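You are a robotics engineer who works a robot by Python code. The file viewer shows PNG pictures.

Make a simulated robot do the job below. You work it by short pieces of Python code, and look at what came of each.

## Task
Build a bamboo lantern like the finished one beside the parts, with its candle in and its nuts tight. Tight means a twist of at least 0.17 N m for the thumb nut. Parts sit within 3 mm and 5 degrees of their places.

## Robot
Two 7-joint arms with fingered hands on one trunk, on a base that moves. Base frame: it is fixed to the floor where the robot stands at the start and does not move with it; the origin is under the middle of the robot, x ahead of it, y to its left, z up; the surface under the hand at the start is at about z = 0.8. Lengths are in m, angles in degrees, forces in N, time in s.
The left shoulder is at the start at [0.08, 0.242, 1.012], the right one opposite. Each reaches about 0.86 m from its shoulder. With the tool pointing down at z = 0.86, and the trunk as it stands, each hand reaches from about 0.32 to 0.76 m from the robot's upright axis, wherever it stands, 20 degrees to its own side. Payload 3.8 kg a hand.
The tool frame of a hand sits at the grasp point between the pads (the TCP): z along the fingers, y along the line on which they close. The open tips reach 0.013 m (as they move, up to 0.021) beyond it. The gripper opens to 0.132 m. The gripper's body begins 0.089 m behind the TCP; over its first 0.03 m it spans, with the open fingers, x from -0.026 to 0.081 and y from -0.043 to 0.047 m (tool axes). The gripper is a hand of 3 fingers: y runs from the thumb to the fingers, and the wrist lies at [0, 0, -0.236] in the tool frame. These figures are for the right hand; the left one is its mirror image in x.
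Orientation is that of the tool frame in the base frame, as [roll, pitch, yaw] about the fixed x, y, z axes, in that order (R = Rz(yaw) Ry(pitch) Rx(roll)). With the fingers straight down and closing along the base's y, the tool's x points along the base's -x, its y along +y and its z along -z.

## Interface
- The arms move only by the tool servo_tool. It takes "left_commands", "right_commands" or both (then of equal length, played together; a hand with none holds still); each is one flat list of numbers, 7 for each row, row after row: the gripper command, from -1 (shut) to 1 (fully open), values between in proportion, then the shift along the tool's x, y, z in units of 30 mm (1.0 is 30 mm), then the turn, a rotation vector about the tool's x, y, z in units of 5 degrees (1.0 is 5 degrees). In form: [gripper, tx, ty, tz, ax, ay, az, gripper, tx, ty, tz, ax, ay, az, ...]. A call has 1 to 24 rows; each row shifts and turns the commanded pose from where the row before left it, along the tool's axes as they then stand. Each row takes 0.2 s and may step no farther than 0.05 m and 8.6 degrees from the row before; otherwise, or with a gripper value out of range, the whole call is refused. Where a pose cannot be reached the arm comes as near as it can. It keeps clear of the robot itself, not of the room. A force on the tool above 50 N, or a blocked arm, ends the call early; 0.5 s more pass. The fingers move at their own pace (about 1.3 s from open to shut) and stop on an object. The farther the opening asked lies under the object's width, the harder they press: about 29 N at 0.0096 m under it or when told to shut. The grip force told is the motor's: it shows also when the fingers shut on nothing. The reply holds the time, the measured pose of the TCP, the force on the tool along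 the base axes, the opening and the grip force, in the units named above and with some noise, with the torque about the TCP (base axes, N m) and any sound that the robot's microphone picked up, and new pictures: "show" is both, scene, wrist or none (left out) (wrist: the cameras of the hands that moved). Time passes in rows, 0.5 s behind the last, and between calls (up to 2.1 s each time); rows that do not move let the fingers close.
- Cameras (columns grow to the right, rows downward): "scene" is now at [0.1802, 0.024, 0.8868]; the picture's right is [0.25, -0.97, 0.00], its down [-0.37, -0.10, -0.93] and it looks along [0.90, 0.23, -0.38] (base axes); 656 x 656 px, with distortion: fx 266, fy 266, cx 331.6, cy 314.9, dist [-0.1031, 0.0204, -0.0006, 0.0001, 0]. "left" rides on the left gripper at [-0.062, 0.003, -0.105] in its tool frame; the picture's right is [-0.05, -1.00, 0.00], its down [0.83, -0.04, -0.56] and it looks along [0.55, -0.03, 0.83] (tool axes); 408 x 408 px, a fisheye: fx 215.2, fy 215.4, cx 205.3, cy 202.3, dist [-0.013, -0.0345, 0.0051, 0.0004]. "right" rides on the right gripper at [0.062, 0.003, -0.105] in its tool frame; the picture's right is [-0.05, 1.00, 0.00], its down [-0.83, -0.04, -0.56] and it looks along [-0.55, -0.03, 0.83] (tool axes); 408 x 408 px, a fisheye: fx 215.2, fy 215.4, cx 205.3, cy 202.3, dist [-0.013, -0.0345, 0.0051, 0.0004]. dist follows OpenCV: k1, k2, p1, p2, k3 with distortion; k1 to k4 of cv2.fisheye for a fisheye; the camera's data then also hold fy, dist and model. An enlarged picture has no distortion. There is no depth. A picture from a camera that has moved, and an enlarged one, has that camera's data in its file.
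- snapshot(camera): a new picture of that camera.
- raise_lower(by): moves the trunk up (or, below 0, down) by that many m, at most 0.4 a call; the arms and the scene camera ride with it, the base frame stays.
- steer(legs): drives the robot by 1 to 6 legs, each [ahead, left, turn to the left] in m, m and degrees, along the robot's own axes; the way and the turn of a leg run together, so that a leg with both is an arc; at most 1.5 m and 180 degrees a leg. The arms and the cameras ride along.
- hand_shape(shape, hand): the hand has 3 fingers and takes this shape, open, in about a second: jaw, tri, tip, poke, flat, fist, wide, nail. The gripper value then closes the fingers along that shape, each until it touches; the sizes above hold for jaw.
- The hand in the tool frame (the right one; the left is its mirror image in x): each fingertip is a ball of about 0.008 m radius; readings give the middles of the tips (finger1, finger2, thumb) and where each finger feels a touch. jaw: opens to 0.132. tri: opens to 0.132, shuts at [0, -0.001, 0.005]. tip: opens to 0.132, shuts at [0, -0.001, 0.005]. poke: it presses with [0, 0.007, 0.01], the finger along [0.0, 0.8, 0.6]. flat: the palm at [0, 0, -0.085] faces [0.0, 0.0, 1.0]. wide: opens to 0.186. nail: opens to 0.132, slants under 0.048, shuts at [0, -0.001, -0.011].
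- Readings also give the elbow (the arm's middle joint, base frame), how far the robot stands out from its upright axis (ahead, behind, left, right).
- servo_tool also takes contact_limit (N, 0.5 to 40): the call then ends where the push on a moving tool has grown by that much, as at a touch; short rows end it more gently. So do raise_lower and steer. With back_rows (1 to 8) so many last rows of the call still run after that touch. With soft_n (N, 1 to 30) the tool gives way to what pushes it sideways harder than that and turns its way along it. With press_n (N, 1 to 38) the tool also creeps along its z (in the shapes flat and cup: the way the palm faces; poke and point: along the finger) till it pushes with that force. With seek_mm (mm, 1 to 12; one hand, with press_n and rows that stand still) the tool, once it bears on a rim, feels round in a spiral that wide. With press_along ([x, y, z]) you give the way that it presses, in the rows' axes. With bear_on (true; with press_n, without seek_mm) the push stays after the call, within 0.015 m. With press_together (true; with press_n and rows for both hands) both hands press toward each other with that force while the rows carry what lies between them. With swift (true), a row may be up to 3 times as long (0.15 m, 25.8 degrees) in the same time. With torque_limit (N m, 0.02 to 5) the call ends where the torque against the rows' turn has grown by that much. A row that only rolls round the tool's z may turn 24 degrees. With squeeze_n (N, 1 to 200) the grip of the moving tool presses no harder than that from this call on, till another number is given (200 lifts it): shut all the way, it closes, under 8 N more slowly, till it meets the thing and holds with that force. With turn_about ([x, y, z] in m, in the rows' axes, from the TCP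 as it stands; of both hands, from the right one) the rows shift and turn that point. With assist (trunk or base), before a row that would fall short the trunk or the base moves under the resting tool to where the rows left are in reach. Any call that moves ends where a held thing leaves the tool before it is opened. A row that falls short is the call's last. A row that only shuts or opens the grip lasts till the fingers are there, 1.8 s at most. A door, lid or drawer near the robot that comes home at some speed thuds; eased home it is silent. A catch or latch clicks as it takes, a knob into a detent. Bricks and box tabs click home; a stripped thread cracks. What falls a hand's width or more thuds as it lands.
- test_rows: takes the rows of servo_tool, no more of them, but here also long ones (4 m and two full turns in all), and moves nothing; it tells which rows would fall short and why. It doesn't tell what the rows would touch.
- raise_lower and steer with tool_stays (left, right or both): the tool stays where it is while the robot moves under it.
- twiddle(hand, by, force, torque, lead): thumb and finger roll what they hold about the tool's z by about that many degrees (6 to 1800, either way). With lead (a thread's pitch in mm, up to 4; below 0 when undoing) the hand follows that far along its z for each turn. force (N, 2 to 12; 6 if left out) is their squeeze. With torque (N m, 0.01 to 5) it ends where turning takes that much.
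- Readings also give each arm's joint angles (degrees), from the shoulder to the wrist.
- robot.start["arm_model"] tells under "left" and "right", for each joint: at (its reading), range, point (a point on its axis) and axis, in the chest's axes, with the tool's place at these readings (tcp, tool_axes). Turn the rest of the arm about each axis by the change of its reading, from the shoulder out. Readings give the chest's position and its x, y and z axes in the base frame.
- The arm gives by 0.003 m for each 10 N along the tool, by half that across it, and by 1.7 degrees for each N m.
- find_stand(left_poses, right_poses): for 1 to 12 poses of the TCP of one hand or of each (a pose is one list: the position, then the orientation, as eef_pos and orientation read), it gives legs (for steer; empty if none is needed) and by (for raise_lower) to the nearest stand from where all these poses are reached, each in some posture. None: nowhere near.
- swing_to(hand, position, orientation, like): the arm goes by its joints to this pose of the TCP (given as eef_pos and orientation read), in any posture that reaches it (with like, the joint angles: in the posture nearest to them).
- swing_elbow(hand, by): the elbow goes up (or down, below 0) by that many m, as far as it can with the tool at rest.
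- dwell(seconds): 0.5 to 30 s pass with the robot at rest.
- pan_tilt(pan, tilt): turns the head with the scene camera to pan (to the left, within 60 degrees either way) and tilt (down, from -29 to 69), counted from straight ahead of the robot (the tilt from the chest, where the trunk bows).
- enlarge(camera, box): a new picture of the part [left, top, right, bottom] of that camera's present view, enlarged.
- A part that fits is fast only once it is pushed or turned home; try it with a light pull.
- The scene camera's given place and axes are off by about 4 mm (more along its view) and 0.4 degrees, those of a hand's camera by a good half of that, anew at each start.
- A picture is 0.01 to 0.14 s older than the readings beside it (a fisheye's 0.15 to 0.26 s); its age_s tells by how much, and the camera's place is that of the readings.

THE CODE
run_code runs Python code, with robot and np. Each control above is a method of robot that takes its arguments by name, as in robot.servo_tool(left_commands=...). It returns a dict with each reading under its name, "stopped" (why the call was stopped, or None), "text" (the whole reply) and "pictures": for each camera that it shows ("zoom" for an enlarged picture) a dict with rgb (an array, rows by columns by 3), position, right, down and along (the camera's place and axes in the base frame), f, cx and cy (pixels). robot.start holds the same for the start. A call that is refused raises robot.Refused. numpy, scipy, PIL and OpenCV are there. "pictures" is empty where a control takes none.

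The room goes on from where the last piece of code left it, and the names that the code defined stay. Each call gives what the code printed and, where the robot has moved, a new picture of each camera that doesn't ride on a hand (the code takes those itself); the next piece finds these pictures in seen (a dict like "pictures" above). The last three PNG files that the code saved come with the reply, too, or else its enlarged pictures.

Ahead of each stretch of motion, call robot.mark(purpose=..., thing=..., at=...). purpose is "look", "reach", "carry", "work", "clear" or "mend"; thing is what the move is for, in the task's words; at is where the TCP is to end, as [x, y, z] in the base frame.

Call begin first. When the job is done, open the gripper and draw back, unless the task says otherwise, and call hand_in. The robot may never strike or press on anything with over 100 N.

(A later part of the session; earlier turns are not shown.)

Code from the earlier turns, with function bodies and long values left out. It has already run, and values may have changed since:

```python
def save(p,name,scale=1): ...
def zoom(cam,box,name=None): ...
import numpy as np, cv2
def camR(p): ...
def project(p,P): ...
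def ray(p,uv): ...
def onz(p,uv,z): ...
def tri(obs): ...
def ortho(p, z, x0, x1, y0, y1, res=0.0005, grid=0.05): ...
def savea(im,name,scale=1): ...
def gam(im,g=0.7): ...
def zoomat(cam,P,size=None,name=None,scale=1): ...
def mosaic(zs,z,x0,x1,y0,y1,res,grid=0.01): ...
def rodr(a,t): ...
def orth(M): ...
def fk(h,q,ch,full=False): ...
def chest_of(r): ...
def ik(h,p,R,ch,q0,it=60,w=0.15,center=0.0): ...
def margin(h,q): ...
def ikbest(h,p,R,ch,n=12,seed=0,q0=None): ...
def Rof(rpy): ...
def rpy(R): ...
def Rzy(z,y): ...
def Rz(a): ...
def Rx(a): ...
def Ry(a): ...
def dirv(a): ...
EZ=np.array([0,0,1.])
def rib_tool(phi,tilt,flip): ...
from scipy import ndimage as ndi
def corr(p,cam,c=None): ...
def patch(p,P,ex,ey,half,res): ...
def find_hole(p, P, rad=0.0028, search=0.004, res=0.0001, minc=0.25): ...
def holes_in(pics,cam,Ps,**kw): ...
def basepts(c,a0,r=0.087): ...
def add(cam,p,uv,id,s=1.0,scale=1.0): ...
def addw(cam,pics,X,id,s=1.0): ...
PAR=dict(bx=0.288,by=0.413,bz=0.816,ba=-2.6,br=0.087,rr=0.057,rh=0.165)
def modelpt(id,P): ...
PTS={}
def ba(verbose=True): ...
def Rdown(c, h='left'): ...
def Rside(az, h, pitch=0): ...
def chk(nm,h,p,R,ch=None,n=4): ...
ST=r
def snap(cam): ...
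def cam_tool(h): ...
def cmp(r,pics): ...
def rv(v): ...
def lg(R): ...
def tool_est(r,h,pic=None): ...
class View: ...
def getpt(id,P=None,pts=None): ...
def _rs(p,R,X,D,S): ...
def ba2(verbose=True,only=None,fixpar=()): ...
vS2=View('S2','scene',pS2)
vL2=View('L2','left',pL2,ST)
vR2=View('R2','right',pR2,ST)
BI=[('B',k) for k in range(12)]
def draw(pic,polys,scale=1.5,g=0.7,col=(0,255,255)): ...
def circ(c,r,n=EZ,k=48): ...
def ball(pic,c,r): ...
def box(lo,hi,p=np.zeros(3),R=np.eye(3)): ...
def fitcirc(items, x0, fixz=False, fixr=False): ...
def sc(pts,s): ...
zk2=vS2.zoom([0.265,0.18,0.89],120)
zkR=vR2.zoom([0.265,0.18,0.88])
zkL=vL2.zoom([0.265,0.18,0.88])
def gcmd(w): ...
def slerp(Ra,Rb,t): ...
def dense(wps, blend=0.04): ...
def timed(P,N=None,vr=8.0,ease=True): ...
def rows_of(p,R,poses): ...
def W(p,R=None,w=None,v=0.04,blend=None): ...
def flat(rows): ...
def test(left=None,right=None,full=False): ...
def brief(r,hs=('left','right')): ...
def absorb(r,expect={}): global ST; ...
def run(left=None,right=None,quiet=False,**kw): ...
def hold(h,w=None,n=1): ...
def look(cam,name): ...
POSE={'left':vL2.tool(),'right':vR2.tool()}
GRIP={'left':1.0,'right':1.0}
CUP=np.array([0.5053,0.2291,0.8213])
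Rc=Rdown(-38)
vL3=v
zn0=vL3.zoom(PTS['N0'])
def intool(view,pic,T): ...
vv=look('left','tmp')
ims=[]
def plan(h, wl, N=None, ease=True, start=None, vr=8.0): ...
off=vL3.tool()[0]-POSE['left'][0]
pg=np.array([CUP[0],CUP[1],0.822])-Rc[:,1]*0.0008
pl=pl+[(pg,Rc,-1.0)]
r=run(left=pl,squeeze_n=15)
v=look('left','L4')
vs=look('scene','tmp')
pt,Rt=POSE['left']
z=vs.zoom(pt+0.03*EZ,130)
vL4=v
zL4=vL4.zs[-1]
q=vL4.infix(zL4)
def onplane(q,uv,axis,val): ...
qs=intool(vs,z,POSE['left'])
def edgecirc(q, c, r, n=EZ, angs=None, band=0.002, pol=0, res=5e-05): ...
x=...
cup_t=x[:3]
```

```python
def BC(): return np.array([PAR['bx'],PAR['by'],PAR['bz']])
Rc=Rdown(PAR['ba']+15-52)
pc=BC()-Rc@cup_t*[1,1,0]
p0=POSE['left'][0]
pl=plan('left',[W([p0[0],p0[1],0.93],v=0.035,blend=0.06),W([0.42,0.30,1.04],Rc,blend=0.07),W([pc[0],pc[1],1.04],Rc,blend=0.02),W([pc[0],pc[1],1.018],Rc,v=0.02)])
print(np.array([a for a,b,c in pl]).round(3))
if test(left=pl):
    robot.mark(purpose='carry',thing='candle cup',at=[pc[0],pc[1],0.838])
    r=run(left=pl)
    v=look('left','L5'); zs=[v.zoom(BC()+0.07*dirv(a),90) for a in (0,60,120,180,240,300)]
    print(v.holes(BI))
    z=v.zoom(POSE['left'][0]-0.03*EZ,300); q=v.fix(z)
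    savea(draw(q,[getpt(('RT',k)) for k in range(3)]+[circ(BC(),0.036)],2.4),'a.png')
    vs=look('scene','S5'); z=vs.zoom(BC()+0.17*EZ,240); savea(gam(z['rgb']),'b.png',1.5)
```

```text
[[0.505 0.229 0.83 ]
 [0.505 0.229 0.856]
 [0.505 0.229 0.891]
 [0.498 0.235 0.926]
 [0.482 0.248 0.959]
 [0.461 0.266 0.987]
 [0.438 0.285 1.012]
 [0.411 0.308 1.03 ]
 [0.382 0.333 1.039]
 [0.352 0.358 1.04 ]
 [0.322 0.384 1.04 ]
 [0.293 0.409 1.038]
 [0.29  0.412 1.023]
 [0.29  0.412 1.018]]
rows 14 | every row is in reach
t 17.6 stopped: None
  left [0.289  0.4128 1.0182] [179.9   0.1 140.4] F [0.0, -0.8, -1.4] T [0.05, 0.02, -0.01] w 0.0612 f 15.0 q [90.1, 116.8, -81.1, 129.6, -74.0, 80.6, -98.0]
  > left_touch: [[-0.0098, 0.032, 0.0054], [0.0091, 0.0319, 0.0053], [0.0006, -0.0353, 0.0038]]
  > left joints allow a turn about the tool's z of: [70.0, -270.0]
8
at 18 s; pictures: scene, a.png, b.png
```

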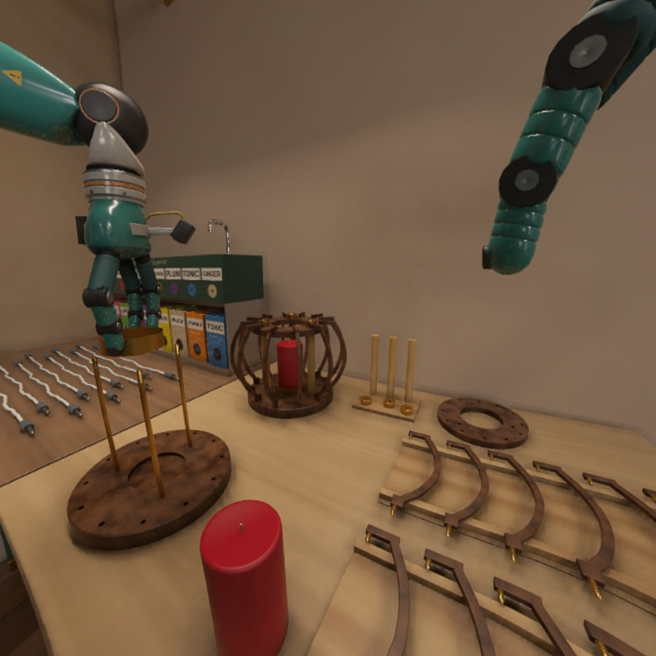

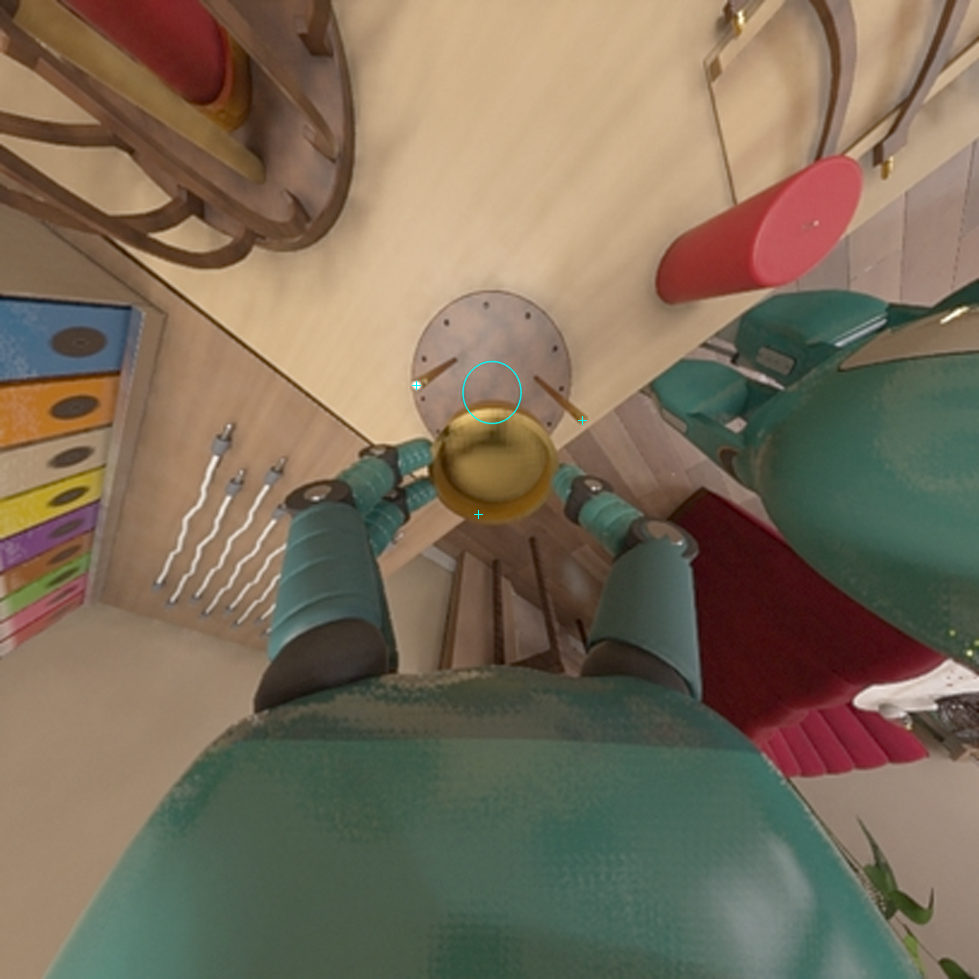

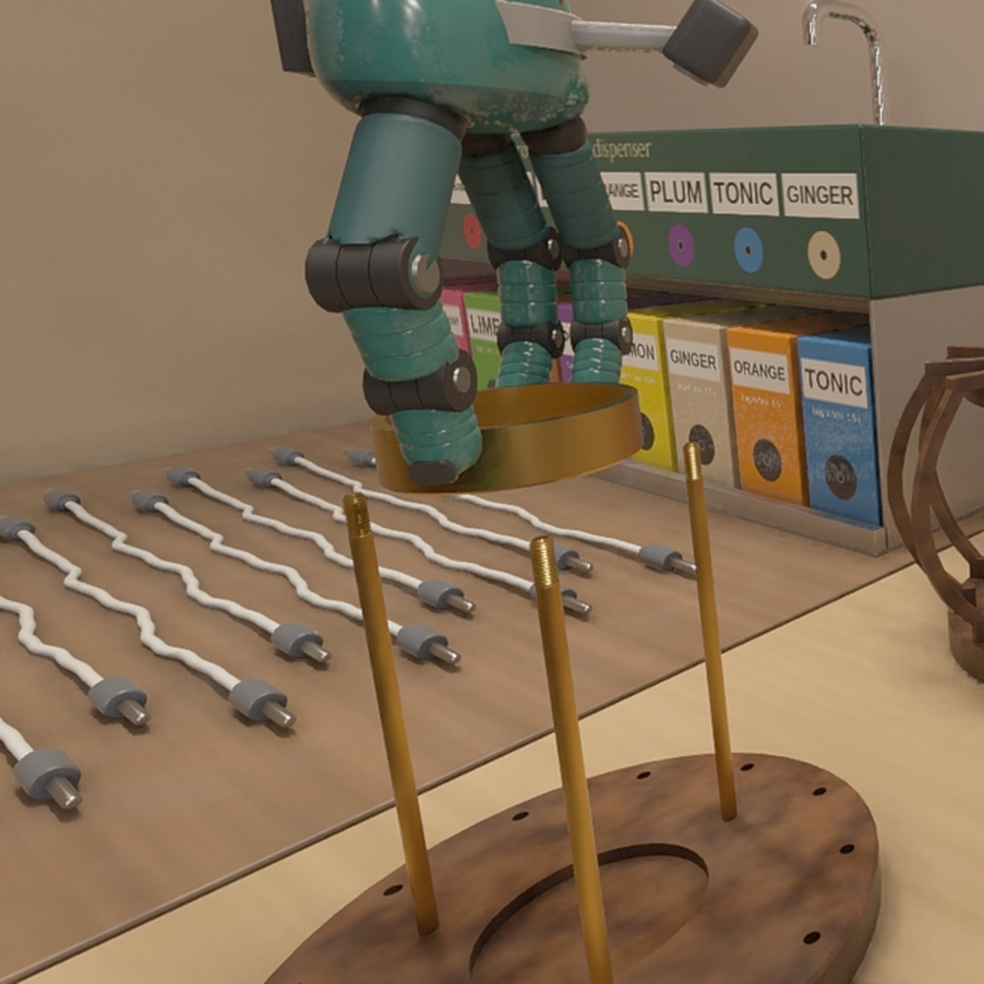

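```python
vL5=v; vS5=vs
zs=[vS5.zoom(BC()+0.06*dirv(a)) for a in (0,90,180,270)]; print(vS5.holes(BI))
ba2(1)
POSE['left']=vL5.tool(); print(POSE['left'][0],rpy(POSE['left'][1]))
pc=BC()-Rc@cup_t*[1,1,0]
pl=plan('left',[W([pc[0],pc[1],0.995],Rc,v=0.015),W([pc[0],pc[1],0.85],Rc,v=0.02)])
if test(left=pl):
    r=run(left=pl)
    v=look('left','L6'); zs=[v.zoom(BC()+0.07*dirv(a),90) for a in (0,60,120,180,240,300)]
    print(v.holes(BI,verbose=True))
    z=v.zoom(POSE['left'][0]-0.005*EZ,200); q=v.fix(z)
    savea(draw(q,[circ(BC(),0.036)],2.4),'a.png')
    vs=look('scene','S6'); z=vs.zoom(BC()+0.07*EZ,240); savea(gam(z['rgb']),'b.png',1.5)
```

```text
12
scene [  3.24   0.31 -11.58] [-0.21 -0.07 -0.31] sd [1.01 1.43 1.05] [0.04 0.11 0.04]
left [-1.09 -0.42 -0.59] [-0.17 -0.11  0.14] sd [0.86 1.03 1.29] [0.06 0.08 0.09]
right [ 0.79  0.36 -0.18] [ 0.1  -0.16 -0.23] sd [1.01 1.13 1.4 ] [0.07 0.09 0.1 ]
{'bx': 0.2898, 'by': 0.411, 'bz': 0.8222, 'ba': -2.7834, 'br': 0.0861, 'rr': 0.0561, 'rh': 0.1659, 'gx': 0.7172, 'gy': 0.0578, 'gz': 0.8124, 'ga': 9.5538, 'gr': 0.072}
L0 17 rms 0.41 [-0.2 -0.3 -0. ] [-0.   -0.01  0.01] []
R0 34 rms 0.25 [0.4 0.2 0.6] [ 0.01 -0.02  0.  ] []
L2 11 rms 0.30 [ 0.3  0.6 -0.5] [ 0.02  0.   -0.02] []
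R2 11 rms 0.27 [-0.4 -0.  -0.5] [-0.03  0.03  0.01] []
L3 15 rms 0.14 [-0.1 -0.1  0.3] [-0.    0.04  0.  ] []
S3 27 rms 0.15 [-0.2 -0.3  0.1] [ 0.    0.   -0.01] []
L5 8 rms 0.11 [0.  0.  0.2] [-0.   -0.   -0.01] []
S5 12 rms 0.08 [-0.2 -0.2  0. ] [ 0.   -0.01 -0.  ] []
[0.2873 0.414  1.0188] [179.9075   0.1299 140.519 ]
rows 11 | every row is in reach
t 20.3 stopped: None
  left [0.2907 0.412  0.8498] [179.9   0.1 140.1] F [0.3, 0.6, -2.4] T [0.0, -0.01, 0.02] w 0.0611 f 14.7 q [75.5, 103.6, -97.4, 127.2, -96.9, 55.2, -88.9]
  > left_touch: [[-0.0096, 0.032, 0.0045], [0.0091, 0.032, 0.0045], [0.0014, -0.0354, 0.0038]]
  > left joints allow a turn about the tool's z of: [80.0, -260.0]
('B', 0) [1.3531 0.0029 0.    ] [1.1954 1.0813 0.    ]
('B', 4) [1.31   0.0029 0.    ] [-0.4579  1.8729  0.    ]
('B', 6) [1.2147 0.0029 0.    ] [-0.7528  0.9269  0.    ]
('B', 8) [1.2296 0.0029 0.    ] [-0.3689  0.1478  0.    ]
('B', 9) [1.2524 0.0029 0.    ] [0.1041 0.0017 0.    ]
('B', 10) [1.2349 0.003  0.    ] [0.5723 0.0737 0.    ]
6
at 20 s; pictures: scene, a.png, b.png
```

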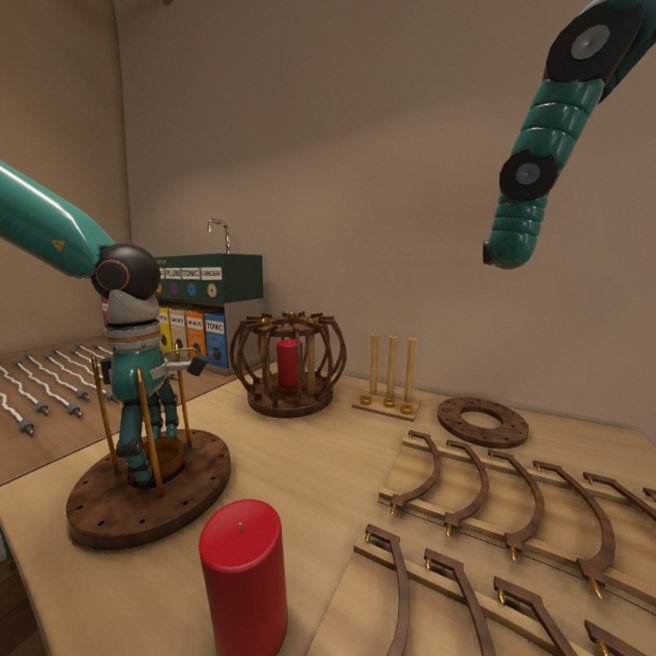

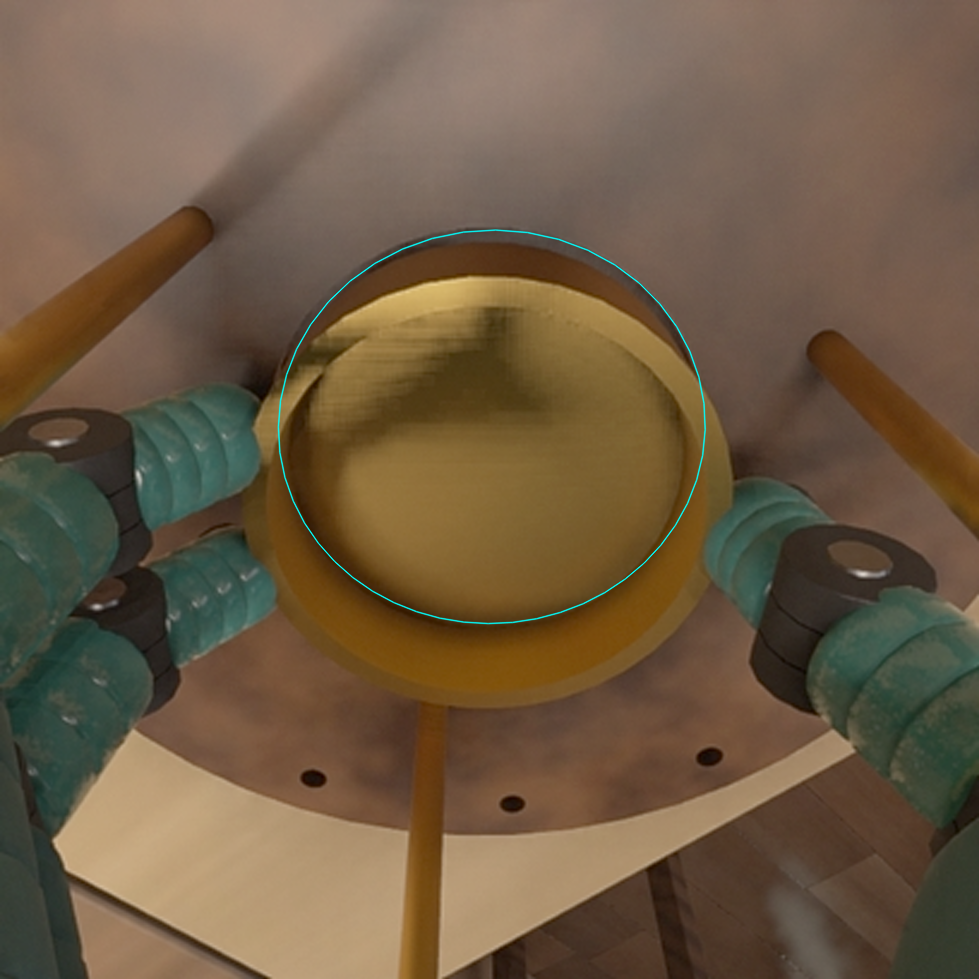

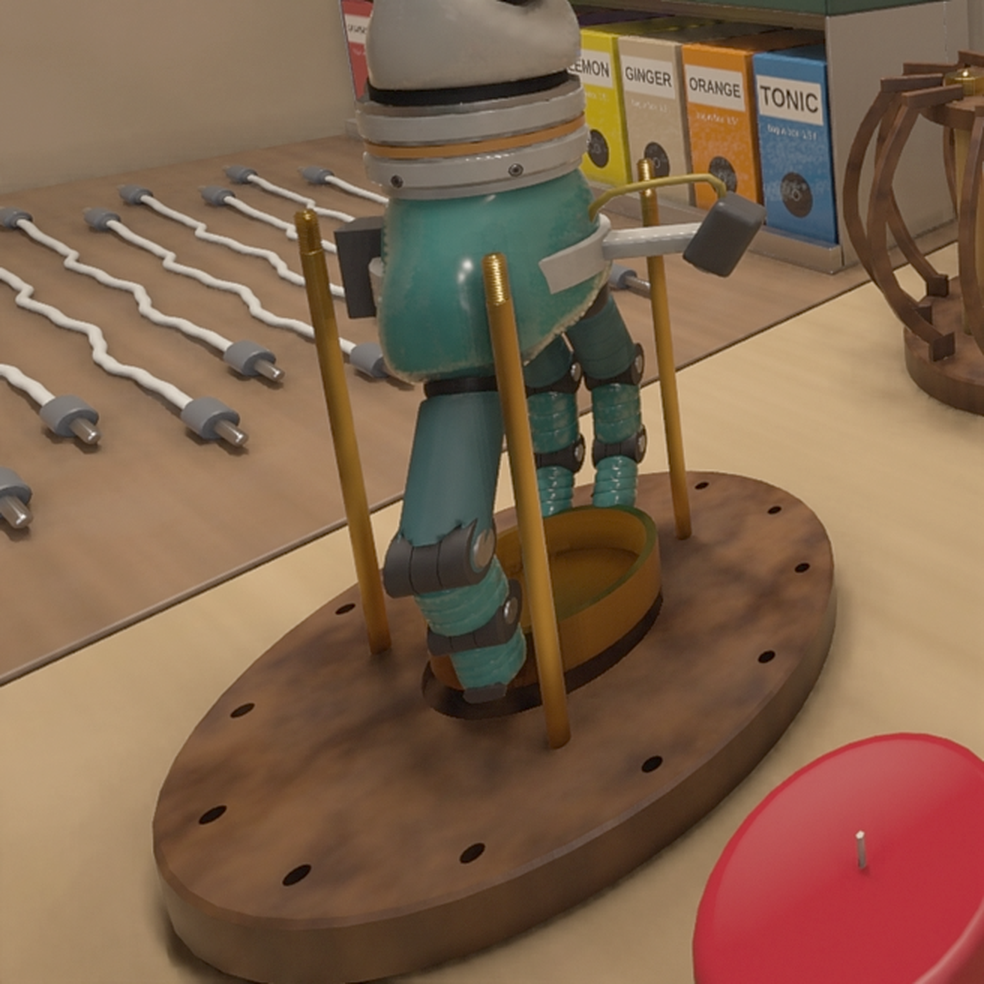

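```python
vL6=v; vS6=vs; q=vL6.infix(vL6.zs[-1]); zL6=vL6.zs[-1]
print(vL6.holes(BI,search=0.005))
ba2(1); q=vL6.infix(zL6)
x=np.r_[cup_t,0.0349]
for band in (0.0015,0.001):
    pts=edgecirc(q,x[:3],x[3],band=band); x,e=fitcirc([(q,pts)],x,fixr=True)
print(x,e); cup_t=x[:3]
p,R=vL6.tool(); print('tool',p,rpy(R),'cup',p+R@cup_t,'base',BC(),'last POSE',POSE['left'][0])
```

```text
6
scene [  3.27  -0.06 -11.24] [-0.2  -0.03 -0.3 ] sd [1.   1.42 1.03] [0.04 0.1  0.04]
left [-0.77 -0.8  -0.65] [-0.19 -0.12  0.18] sd [0.79 0.99 1.27] [0.05 0.07 0.09]
right [ 0.98  0.56 -0.06] [ 0.1  -0.17 -0.2 ] sd [1.   1.13 1.39] [0.07 0.09 0.1 ]
{'bx': 0.2902, 'by': 0.4106, 'bz': 0.8227, 'ba': -2.8156, 'br': 0.086, 'rr': 0.056, 'rh': 0.1656, 'gx': 0.7168, 'gy': 0.0576, 'gz': 0.8131, 'ga': 9.5207, 'gr': 0.0719}
R0 34 rms 0.25 [0.5 0.2 0.6] [ 0.01 -0.02 -0.  ] []
L2 11 rms 0.28 [ 0.3  0.7 -0.3] [ 0.03 -0.   -0.01] []
R2 11 rms 0.27 [-0.4 -0.  -0.5] [-0.03  0.03  0.01] []
L3 15 rms 0.14 [-0.1  0.1  0.7] [-0.    0.03  0.01] []
S3 27 rms 0.15 [-0.2 -0.3  0. ] [ 0.    0.01 -0.01] []
L5 8 rms 0.13 [0.4 0.1 0.4] [-0.   -0.01 -0.  ] []
S5 12 rms 0.08 [-0.2 -0.3 -0.1] [ 0.   -0.01 -0.  ] []
L6 7 rms 0.35 [-0.4 -0.5 -1. ] [-0.01  0.03 -0.03] []
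[-0.0011 -0.0011  0.0006  0.0349] 0.48491506574777155
tool [0.2909 0.4118 0.8482] [179.9036   0.1281 139.9792] cup [0.2911 0.4103 0.8476] base [0.2902 0.4106 0.8227] last POSE [0.2907 0.412  0.8498]
at 20 s; pictures: none, as the robot has not moved
```

```python
POSE['left']=vL6.tool(); p,R=POSE['left']
d=(BC()-(p+R@cup_t))*[1,1,0]
g=GRIP['left']
pl=[(p+d-z*EZ,R,g) for z in (0.002,0.005,0.008,0.0105,0.013)]
r=run(left=pl,contact_limit=4)
v=look('left','L7'); zs=[v.zoom(BC()+0.07*dirv(a),90) for a in (0,60,120,180,240,300)]; print(v.holes(BI,search=0.005))
z=v.zoom(POSE['left'][0]-0.005*EZ,200); savea(gam(z['rgb']),'a.png',2.2)
vs=look('scene','S7'); z=vs.zoom(BC()+0.01*EZ,110); savea(gam(z['rgb']),'b.png',1.5)
```

```text
t 22.1 stopped: stopped in row 5 (left hand): the force on the tool changed by as much as was asked; the commanded pose now lies on the row's line, as far along as the tool got
  left [0.2914 0.4112 0.8365] [179.8   0.1 140.1] F [-0.1, -0.7, -0.7] T [0.04, -0.05, -0.04] w 0.0611 f 15.2 q [74.0, 102.2, -97.9, 126.5, -98.7, 53.7, -87.8]
  > left_touch: [[-0.0102, 0.0316, 0.0051], [0.0089, 0.0321, 0.0053], [0.0013, -0.0361, 0.0036]]
  > left joints allow a turn about the tool's z of: [80.0, -260.0]
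  > stopped in row 5 (left hand): the force on the tool changed by as much as was asked; the commanded pose now lies on the row's line, as far along as the tool got
5
at 22 s; pictures: scene, a.png, b.png
```

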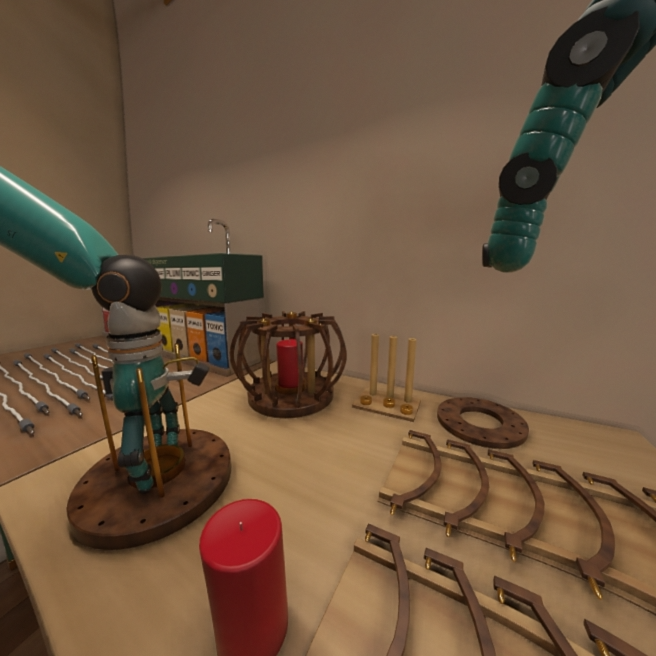

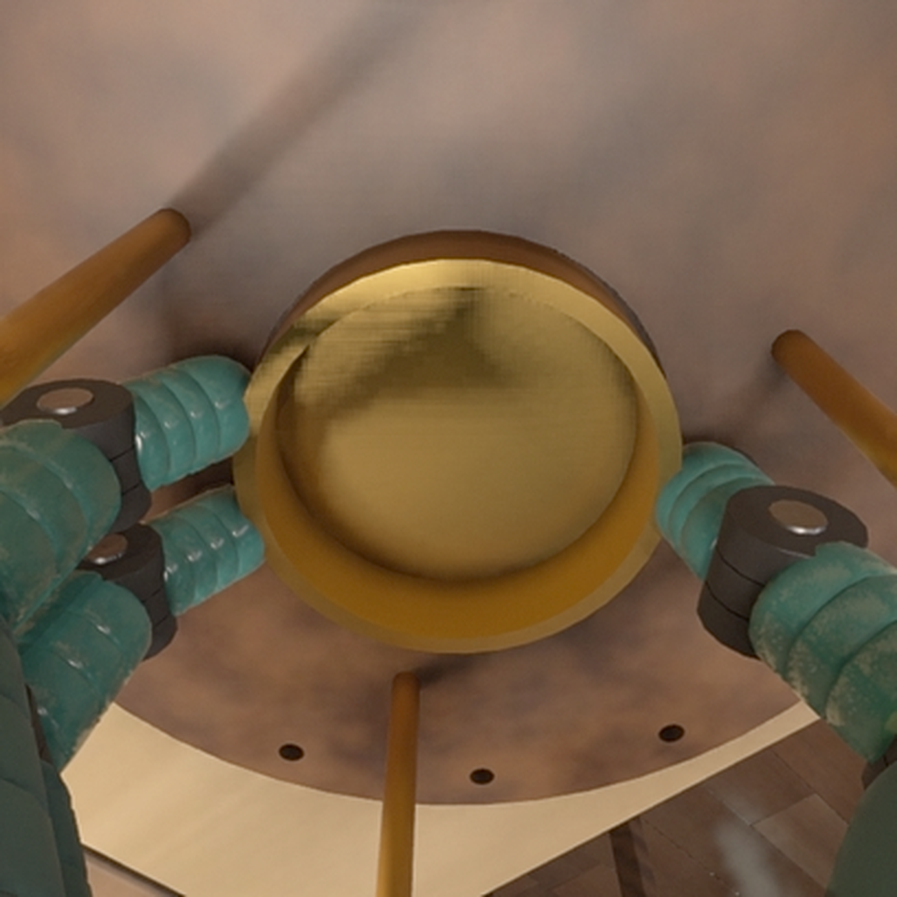

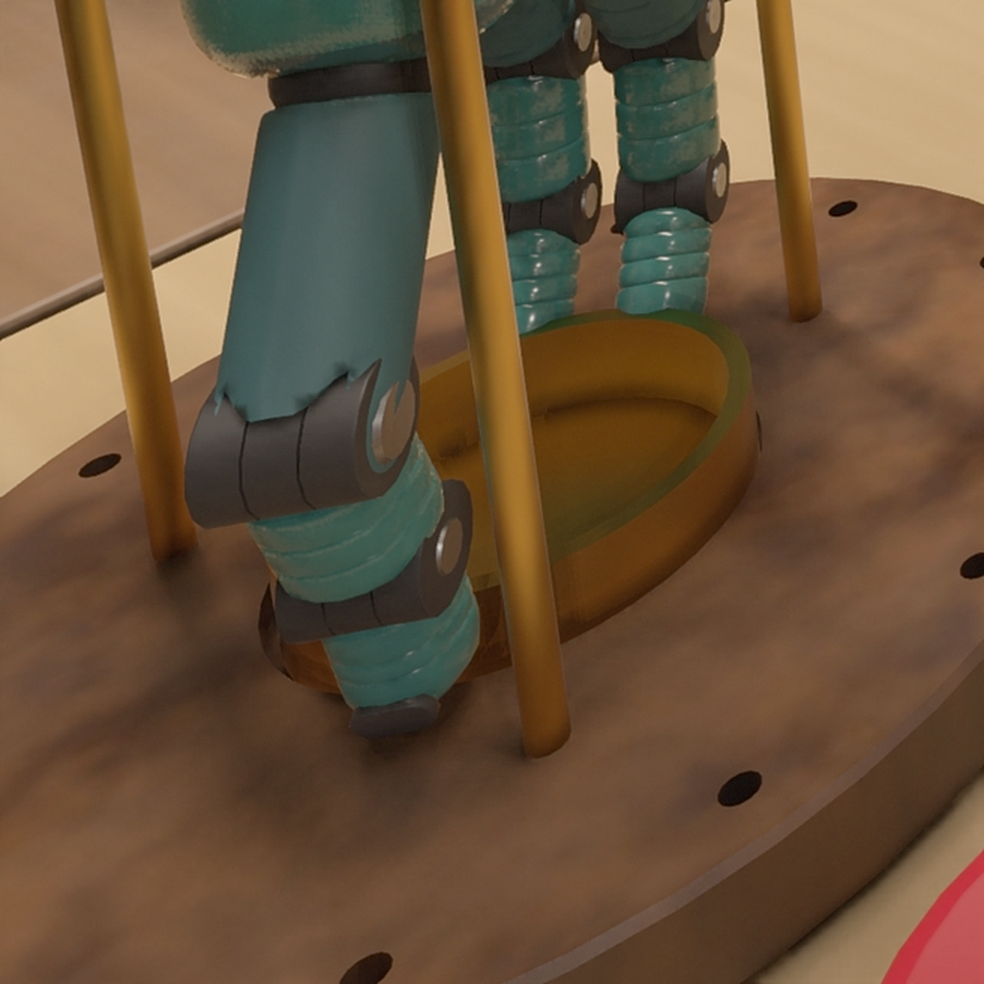

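```python
vL7=v
CAN=np.array([0.2647,0.1803,0.909])
chU=chest_of(ST)
for z in (0.90,0.96,1.03):
    o=ikbest('left',[CAN[0],CAN[1],z],Rc,chU,n=10,q0=np.array(ST['left_joint angles']))
    print(z,[(round(m,1),q.round(0).tolist()) for m,q in o[:4]])
p0=POSE['left'][0]
for lean in (0,6):
    Rk=rv(np.radians(lean)*np.cross(EZ,dirv(-40)))@Rc
    pl=plan('left',[W([p0[0],p0[1],1.03],w=0.076,v=0.03,blend=0.015),W([CAN[0],CAN[1]+0.02,1.02],Rk,w=0.09,blend=0.08),W([CAN[0],CAN[1],0.90],Rk)])
    test(left=pl)
```

```text
0.9 [(np.float64(1.0), [45.0, 51.0, -37.0, 143.0, -107.0, 114.0, -45.0]), (np.float64(1.0), [45.0, 51.0, -37.0, 143.0, -107.0, 114.0, -45.0]), (np.float64(1.0), [138.0, 48.0, -146.0, 143.0, -99.0, 28.0, -26.0]), (np.float64(1.0), [138.0, 48.0, -146.0, 143.0, 81.0, -28.0, 154.0])]
0.96 [(np.float64(1.0), [-48.0, 146.0, 60.0, 138.0, -76.0, 56.0, -49.0])]
1.03 [(np.float64(1.0), [79.0, 68.0, -44.0, 143.0, -74.0, 101.0, -36.0]), (np.float64(1.0), [79.0, 69.0, -44.0, 143.0, -74.0, 101.0, -37.0]), (np.float64(1.0), [79.0, 68.0, -44.0, 143.0, -74.0, 101.0, -37.0]), (np.float64(1.0), [153.0, 70.0, -134.0, 143.0, 118.0, -53.0, 124.0])]
rows 17 | left hand would fall short: row 17 (row 17: joint 1, 2 at its end (1 is at the shoulder); short by 0.01 m and 0.0 degrees; another posture of the arm reaches the last pose; with assist the robot looks for a place from which the rows are in reach)
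rows 17 | every row is in reach
at 22 s; pictures: scene
```

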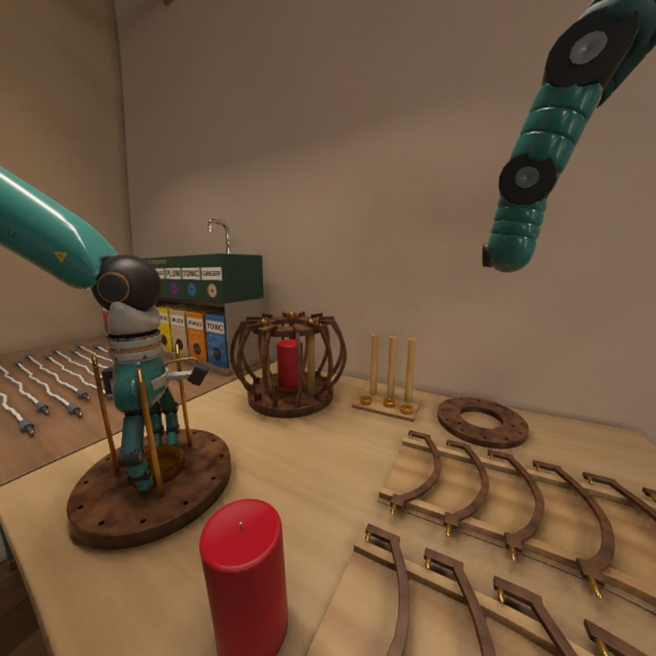

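```python
Rk=rv(np.radians(8)*np.cross(EZ,dirv(0)))@Rdown(-90)
print(Rk.round(3))
p0=POSE['left'][0]
pk=np.array([CAN[0],CAN[1],0.8935])-Rk[:,2]*0.005+Rk[:,1]*0.001
rel=hold('left',0.077,2)
GRIP0=GRIP['left']
pl=plan('left',[W([p0[0],p0[1],0.86],w=0.077,v=0.015),W([p0[0],p0[1],1.035],w=0.077,v=0.03,blend=0.015),W([pk[0]+0.01,pk[1]+0.02,1.02],Rk,w=0.09,blend=0.07),W(pk+0.03*EZ,Rk),W(pk,Rk,v=0.02)])
print(np.array([a for a,b,c in pl]).round(3))
if test(left=rel+pl):
    robot.mark(purpose='clear',thing='candle cup',at=[p0[0],p0[1],1.03])
    k=[i for i,a in enumerate(pl) if a[0][2]>1.02][0]+1
    r=run(left=rel+pl[:k])
    if not r['stopped']:
        robot.mark(purpose='reach',thing='candle',at=list(pk))
        pl=plan('left',[W([p0[0],p0[1]-0.03,1.035],w=0.09,blend=0.015),W([pk[0]+0.01,pk[1]+0.02,1.02],Rk,w=0.09,blend=0.07),W(pk+0.03*EZ,Rk),W(pk,Rk,v=0.02)])
        if test(left=pl):
            r=run(left=pl)
            v=look('left','L8'); z=v.zoom(CAN,230); savea(draw(v.fix(z),[circ(CAN-0.003*EZ,0.03),CAN],2.2),'a.png')
            vs=look('scene','S8'); z=vs.zoom(BC()+0.01*EZ,130); savea(draw(vs.fix(z),[circ(BC()+0.015*EZ,0.0349)]),'b.png')
```

```text
[[-0.     0.99  -0.139]
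 [ 1.     0.     0.   ]
 [ 0.    -0.139 -0.99 ]]
[[0.291 0.411 0.84 ]
 [0.291 0.411 0.851]
 [0.291 0.411 0.875]
 [0.291 0.411 0.905]
 [0.291 0.411 0.934]
 [0.291 0.411 0.964]
 [0.291 0.411 0.993]
 [0.291 0.411 1.023]
 [0.289 0.384 1.033]
 [0.287 0.351 1.031]
 [0.285 0.318 1.028]
 [0.282 0.286 1.026]
 [0.28  0.253 1.024]
 [0.277 0.219 1.016]
 [0.273 0.194 0.987]
 [0.269 0.185 0.949]
 [0.266 0.18  0.918]
 [0.266 0.18  0.903]
 [0.266 0.18  0.898]]
rows 21 | every row is in reach
t 25.4 stopped: None
  left [0.2909 0.4109 1.0229] [179.9   0.2 140. ] F [0.6, -0.5, 0.3] T [0.01, -0.02, 0.03] w 0.0767 f 0.0 q [88.5, 116.5, -78.2, 129.5, -73.2, 81.2, -98.0]
  > left joints allow a turn about the tool's z of: [70.0, -270.0]
rows 13 | every row is in reach
t 28.5 stopped: None
  left [0.2661 0.18   0.8988] [-171.7    0.1   90.1] F [0.7, 0.2, 0.4] T [0.0, -0.06, 0.01] w 0.0897 f 0.1 q [86.3, 69.1, -85.1, 137.5, -89.2, 75.7, -94.4]
  > left joints allow a turn about the tool's z of: [70.0, -260.0]
at 28 s; pictures: scene, a.png, b.png
```

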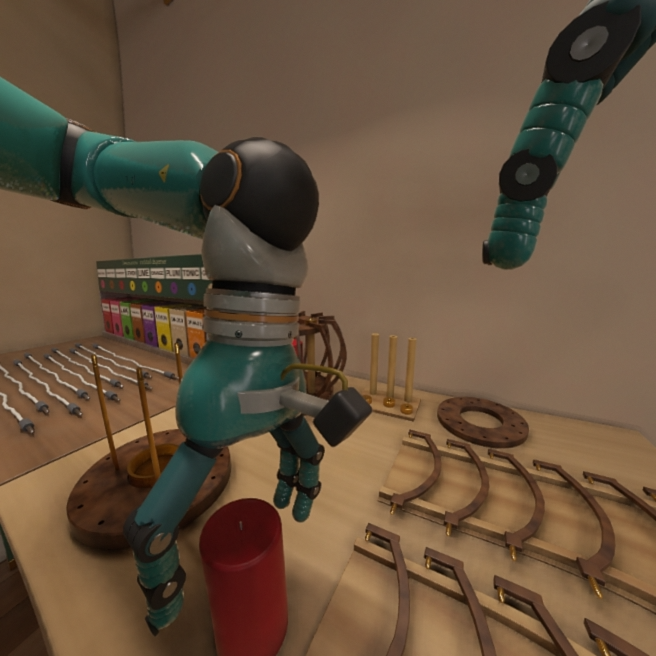

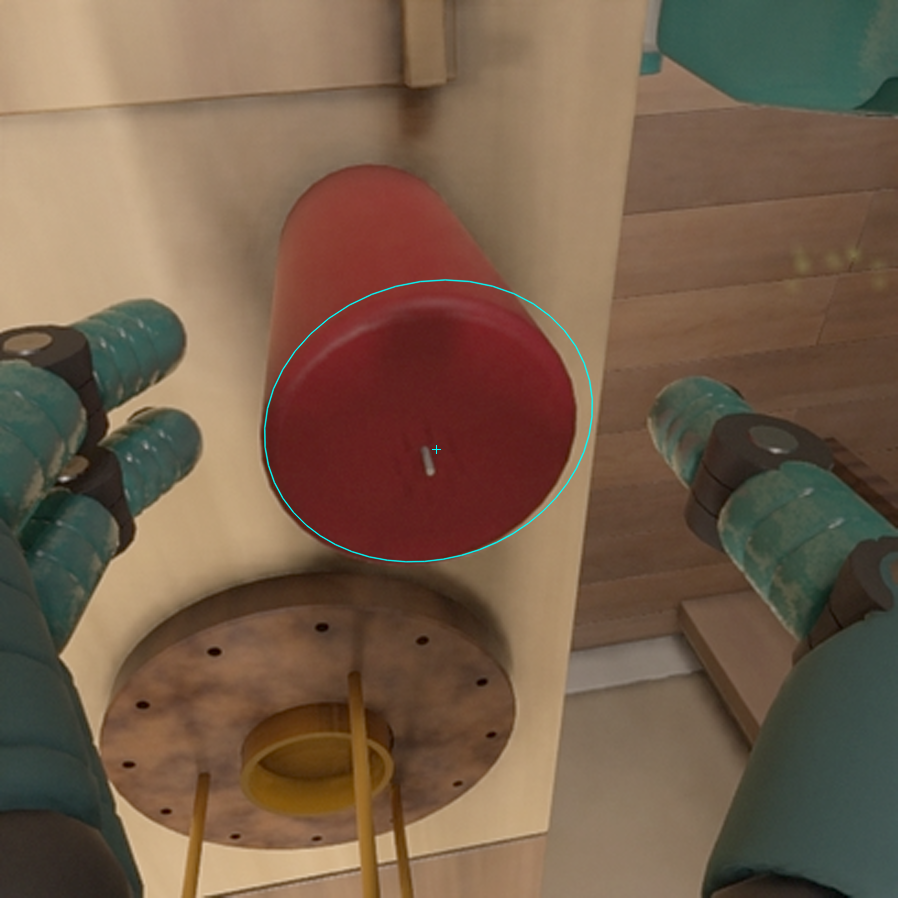

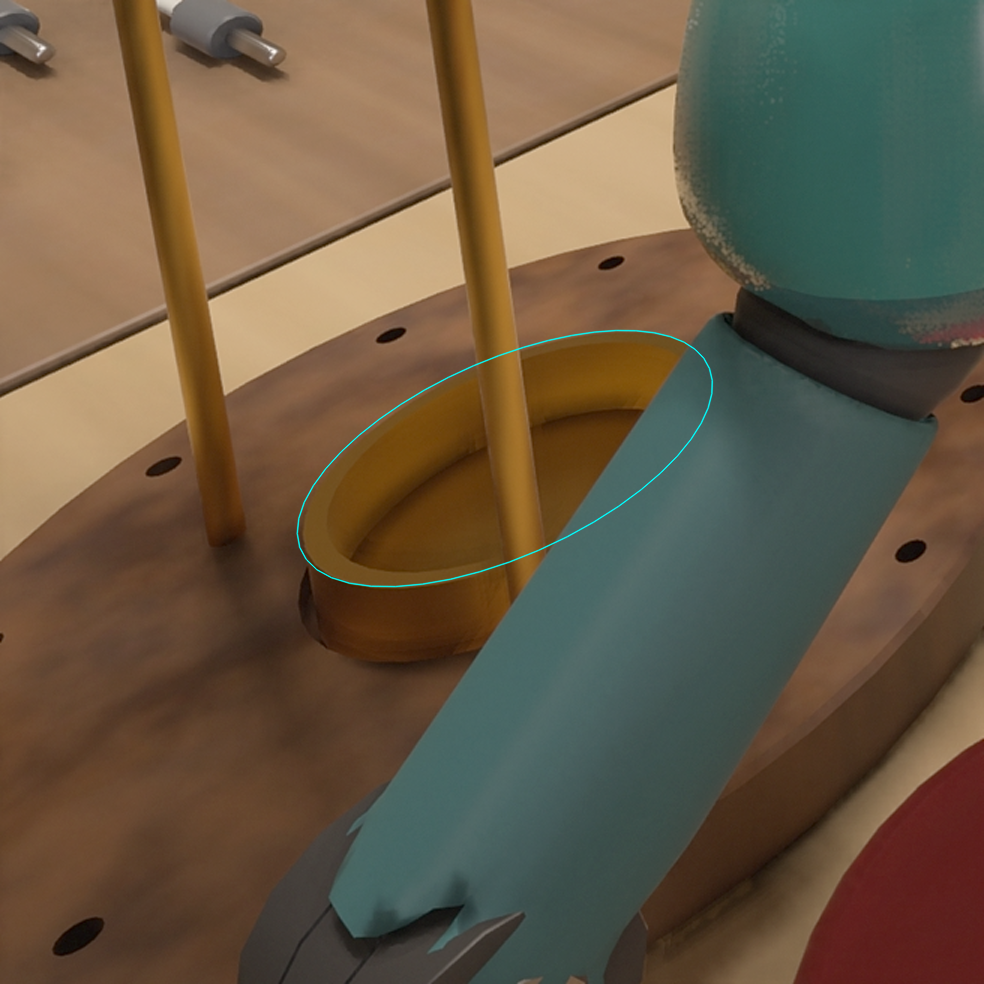

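```python
vL8=v; vS8=vs
zs=[vL8.zoom(BC()+0.06*dirv(a),80) for a in (0,90,180,270)]; print(vL8.holes(BI,search=0.006))
vL8.add(vL8.zs[0],(425,447),'WICK',1.5,2.2)
vS2.add(zk2,(304,197),'WICK',1.5,600/656); vR2.add(zkR,(271,380),'WICK',1.5,600/408); vL2.add(zkL,(306,387),'WICK',1.5,600/408)
ba2(1); print(PTS['WICK'])
p,R=vL8.tool(); POSE['left']=(p,R); print(p,R.T@(PTS['WICK']-0.0155*EZ-p))
e=R.T@(PTS['WICK']-0.0155*EZ-p)-np.array([0,-0.001,0.005]); pn=p+R@e*[1,1,0]
r=run(left=[(pn,R,GRIP['left']),(pn,R,-1.0)],squeeze_n=20)
```

```text
11
scene [  4.11   0.17 -10.93] [-0.21 -0.07 -0.32] sd [0.8  1.4  0.84] [0.04 0.09 0.04]
left [-0.55 -1.35 -0.96] [-0.2  -0.07  0.15] sd [0.59 0.83 1.24] [0.04 0.06 0.08]
right [0.41 0.8  0.62] [ 0.09 -0.15 -0.22] sd [0.87 1.08 1.29] [0.07 0.08 0.09]
{'bx': 0.2907, 'by': 0.41, 'bz': 0.8224, 'ba': -2.7791, 'br': 0.086, 'rr': 0.056, 'rh': 0.1656, 'gx': 0.7174, 'gy': 0.0573, 'gz': 0.8128, 'ga': 9.5549, 'gr': 0.0719}
R2 12 rms 0.31 [-0.4 -0.1 -0.5] [-0.03  0.03  0.01] []
L3 15 rms 0.11 [0.1 0.3 0.5] [ 0.    0.02 -0.  ] []
S3 27 rms 0.15 [-0.2 -0.4 -0. ] [ 0.    0.01 -0.01] []
L5 8 rms 0.12 [0.5 0.1 0.1] [ 0.   -0.02 -0.01] []
S5 12 rms 0.08 [-0.2 -0.3 -0.1] [ 0.   -0.01  0.  ] []
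L6 7 rms 0.33 [-0.2 -0.5 -1.3] [-0.    0.03 -0.03] []
L7 5 rms 0.25 [0.2 0.4 0.7] [-0.01 -0.02  0.01] []
L8 12 rms 0.19 [-0.6 -0.2  0.6] [0.03 0.02 0.02] []
[0.2655 0.1798 0.9084]
[0.2649 0.1792 0.9   ] [0.0006 0.0017 0.0069]
t 30.8 stopped: None
  left [0.2674 0.1802 0.9   ] [-171.5    0.1   90.1] F [0.0, 0.8, 0.1] T [0.01, -0.06, 0.03] w 0.0512 f 20.7 q [86.2, 69.3, -85.1, 137.1, -89.1, 75.7, -95.1]
  > left_touch: [[-0.0097, 0.026, 0.0057], [0.0087, 0.0248, 0.0056], [0.0009, -0.0312, 0.0037]]
  > left joints allow a turn about the tool's z of: [70.0, -260.0]
at 31 s; pictures: scene, 221_zoom.png, 222_zoom.png, 223_zoom.png
```

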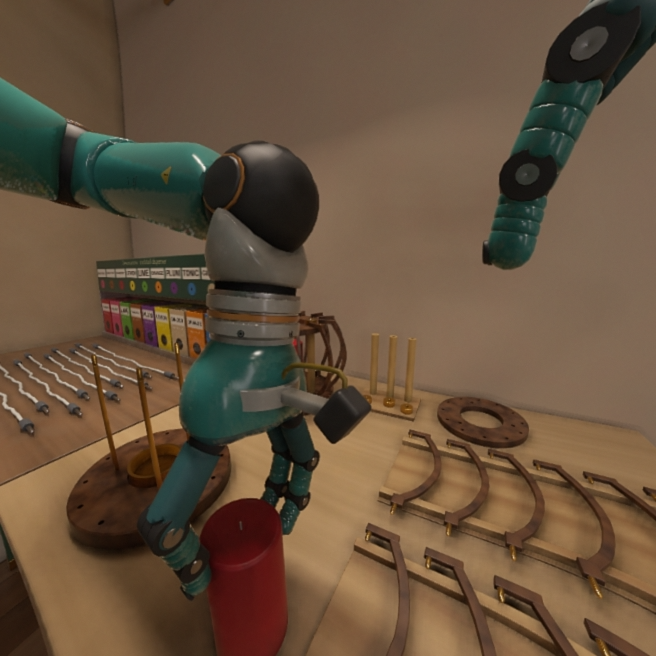

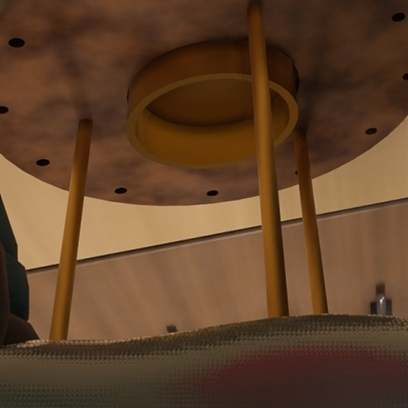

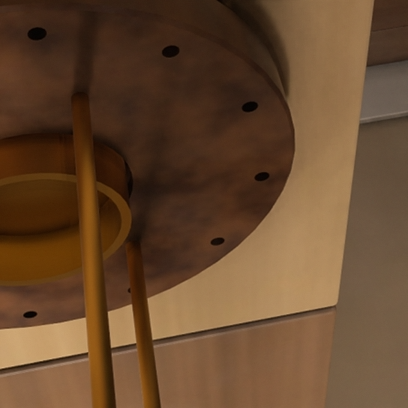

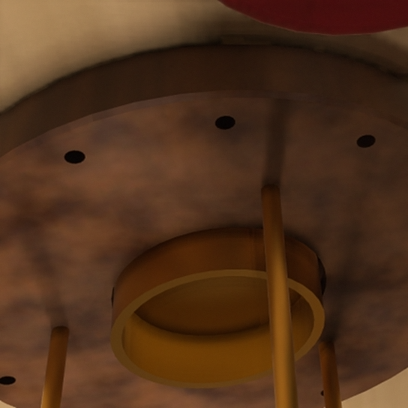

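```python
def saveq(): pass
v=look('left','L9'); z=v.zoom(CAN,150); zL9=z; vL9=v
p,R=POSE['left']
can_t=R.T@(PTS['WICK']-p); ax_t=R.T@EZ
print(can_t,ax_t)
Rk2=Rz(PAR['ba']+15-52+90)@R
def tcp_for(Ptop,Rt): return Ptop-Rt@can_t
c=BC(); top=lambda xy,z: np.array([xy[0],xy[1],z])
g1=c+0.115*dirv(312)
pl=plan('left',[W(tcp_for(top(CAN,0.96),R),v=0.035,blend=0.04),W(tcp_for(top(g1,1.035),Rk2),Rk2,blend=0.045),W(tcp_for(top(c,1.035),Rk2),v=0.03,blend=0.015),W(tcp_for(top(c,1.005),Rk2),v=0.02),W(tcp_for(top(c,0.955),Rk2),v=0.02)])
P=np.array([a+b@can_t for a,b,g in pl]); print(np.c_[P,np.min([np.linalg.norm((P-getpt(('RT',k)))[:,:2],axis=1) for k in range(3)],0)].round(3))
q=v.infix(z); savea(draw(q,[can_t,circ(can_t-0.003*ax_t,0.0288,ax_t),circ(can_t-0.104*ax_t,0.0288,ax_t)],2.2),'a.png')
if test(left=pl):
    robot.mark(purpose='carry',thing='candle',at=list(tcp_for(top(c,0.927),Rk2)))
    r=run(left=pl)
    v=look('left','L10'); zs=[v.zoom(BC()+0.07*dirv(a),80) for a in (0,60,120,180,240,300)]; print(v.holes(BI,search=0.005))
    z=v.zoom(top(c,0.92),150); q=v.infix(z); zL10=z
    savea(draw(q,[can_t,circ(can_t-0.003*ax_t,0.0288,ax_t),circ(can_t-0.104*ax_t,0.0288,ax_t)],2.2),'b.png')
    vs=look('scene','S10'); z=vs.zoom(BC()+0.07*EZ,180); zS10=z; q=vs.fix(z); p,R=POSE['left']
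    savea(draw(q,[circ(p+R@(can_t-0.003*ax_t),0.0288,R@ax_t),circ(p+R@(can_t-0.104*ax_t),0.0288,R@ax_t),circ(BC()+0.015*EZ,0.0313)]),'c.png')
```

```text
[-0.0004 -0.0031 -0.008 ] [-0.002 -0.148 -0.989]
[[0.265 0.18  0.917 0.177]
 [0.265 0.181 0.941 0.176]
 [0.276 0.197 0.968 0.16 ]
 [0.292 0.219 0.98  0.139]
 [0.308 0.241 0.992 0.121]
 [0.324 0.263 1.003 0.106]
 [0.34  0.285 1.015 0.097]
 [0.353 0.311 1.026 0.092]
 [0.349 0.342 1.034 0.077]
 [0.331 0.365 1.035 0.058]
 [0.312 0.387 1.035 0.048]
 [0.293 0.407 1.032 0.054]
 [0.291 0.41  1.012 0.056]
 [0.291 0.41  0.993 0.056]
 [0.291 0.41  0.974 0.056]
 [0.291 0.41  0.96  0.056]
 [0.291 0.41  0.955 0.056]]
rows 17 | every row is in reach
t 34.7 stopped: None
  left [0.2923 0.4116 0.9467] [-171.6   -0.   140.1] F [0.4, -0.5, -2.4] T [0.0, 0.03, 0.0] w 0.0501 f 20.6 q [78.4, 110.6, -83.1, 123.1, -72.6, 71.3, -104.1]
  > left_touch: [[-0.0095, 0.0256, 0.0061], [0.0095, 0.0256, 0.006], [0.0011, -0.0294, 0.0029]]
  > left joints allow a turn about the tool's z of: [60.0, -270.0]
7
at 35 s; pictures: scene, a.png, b.png, c.png
```

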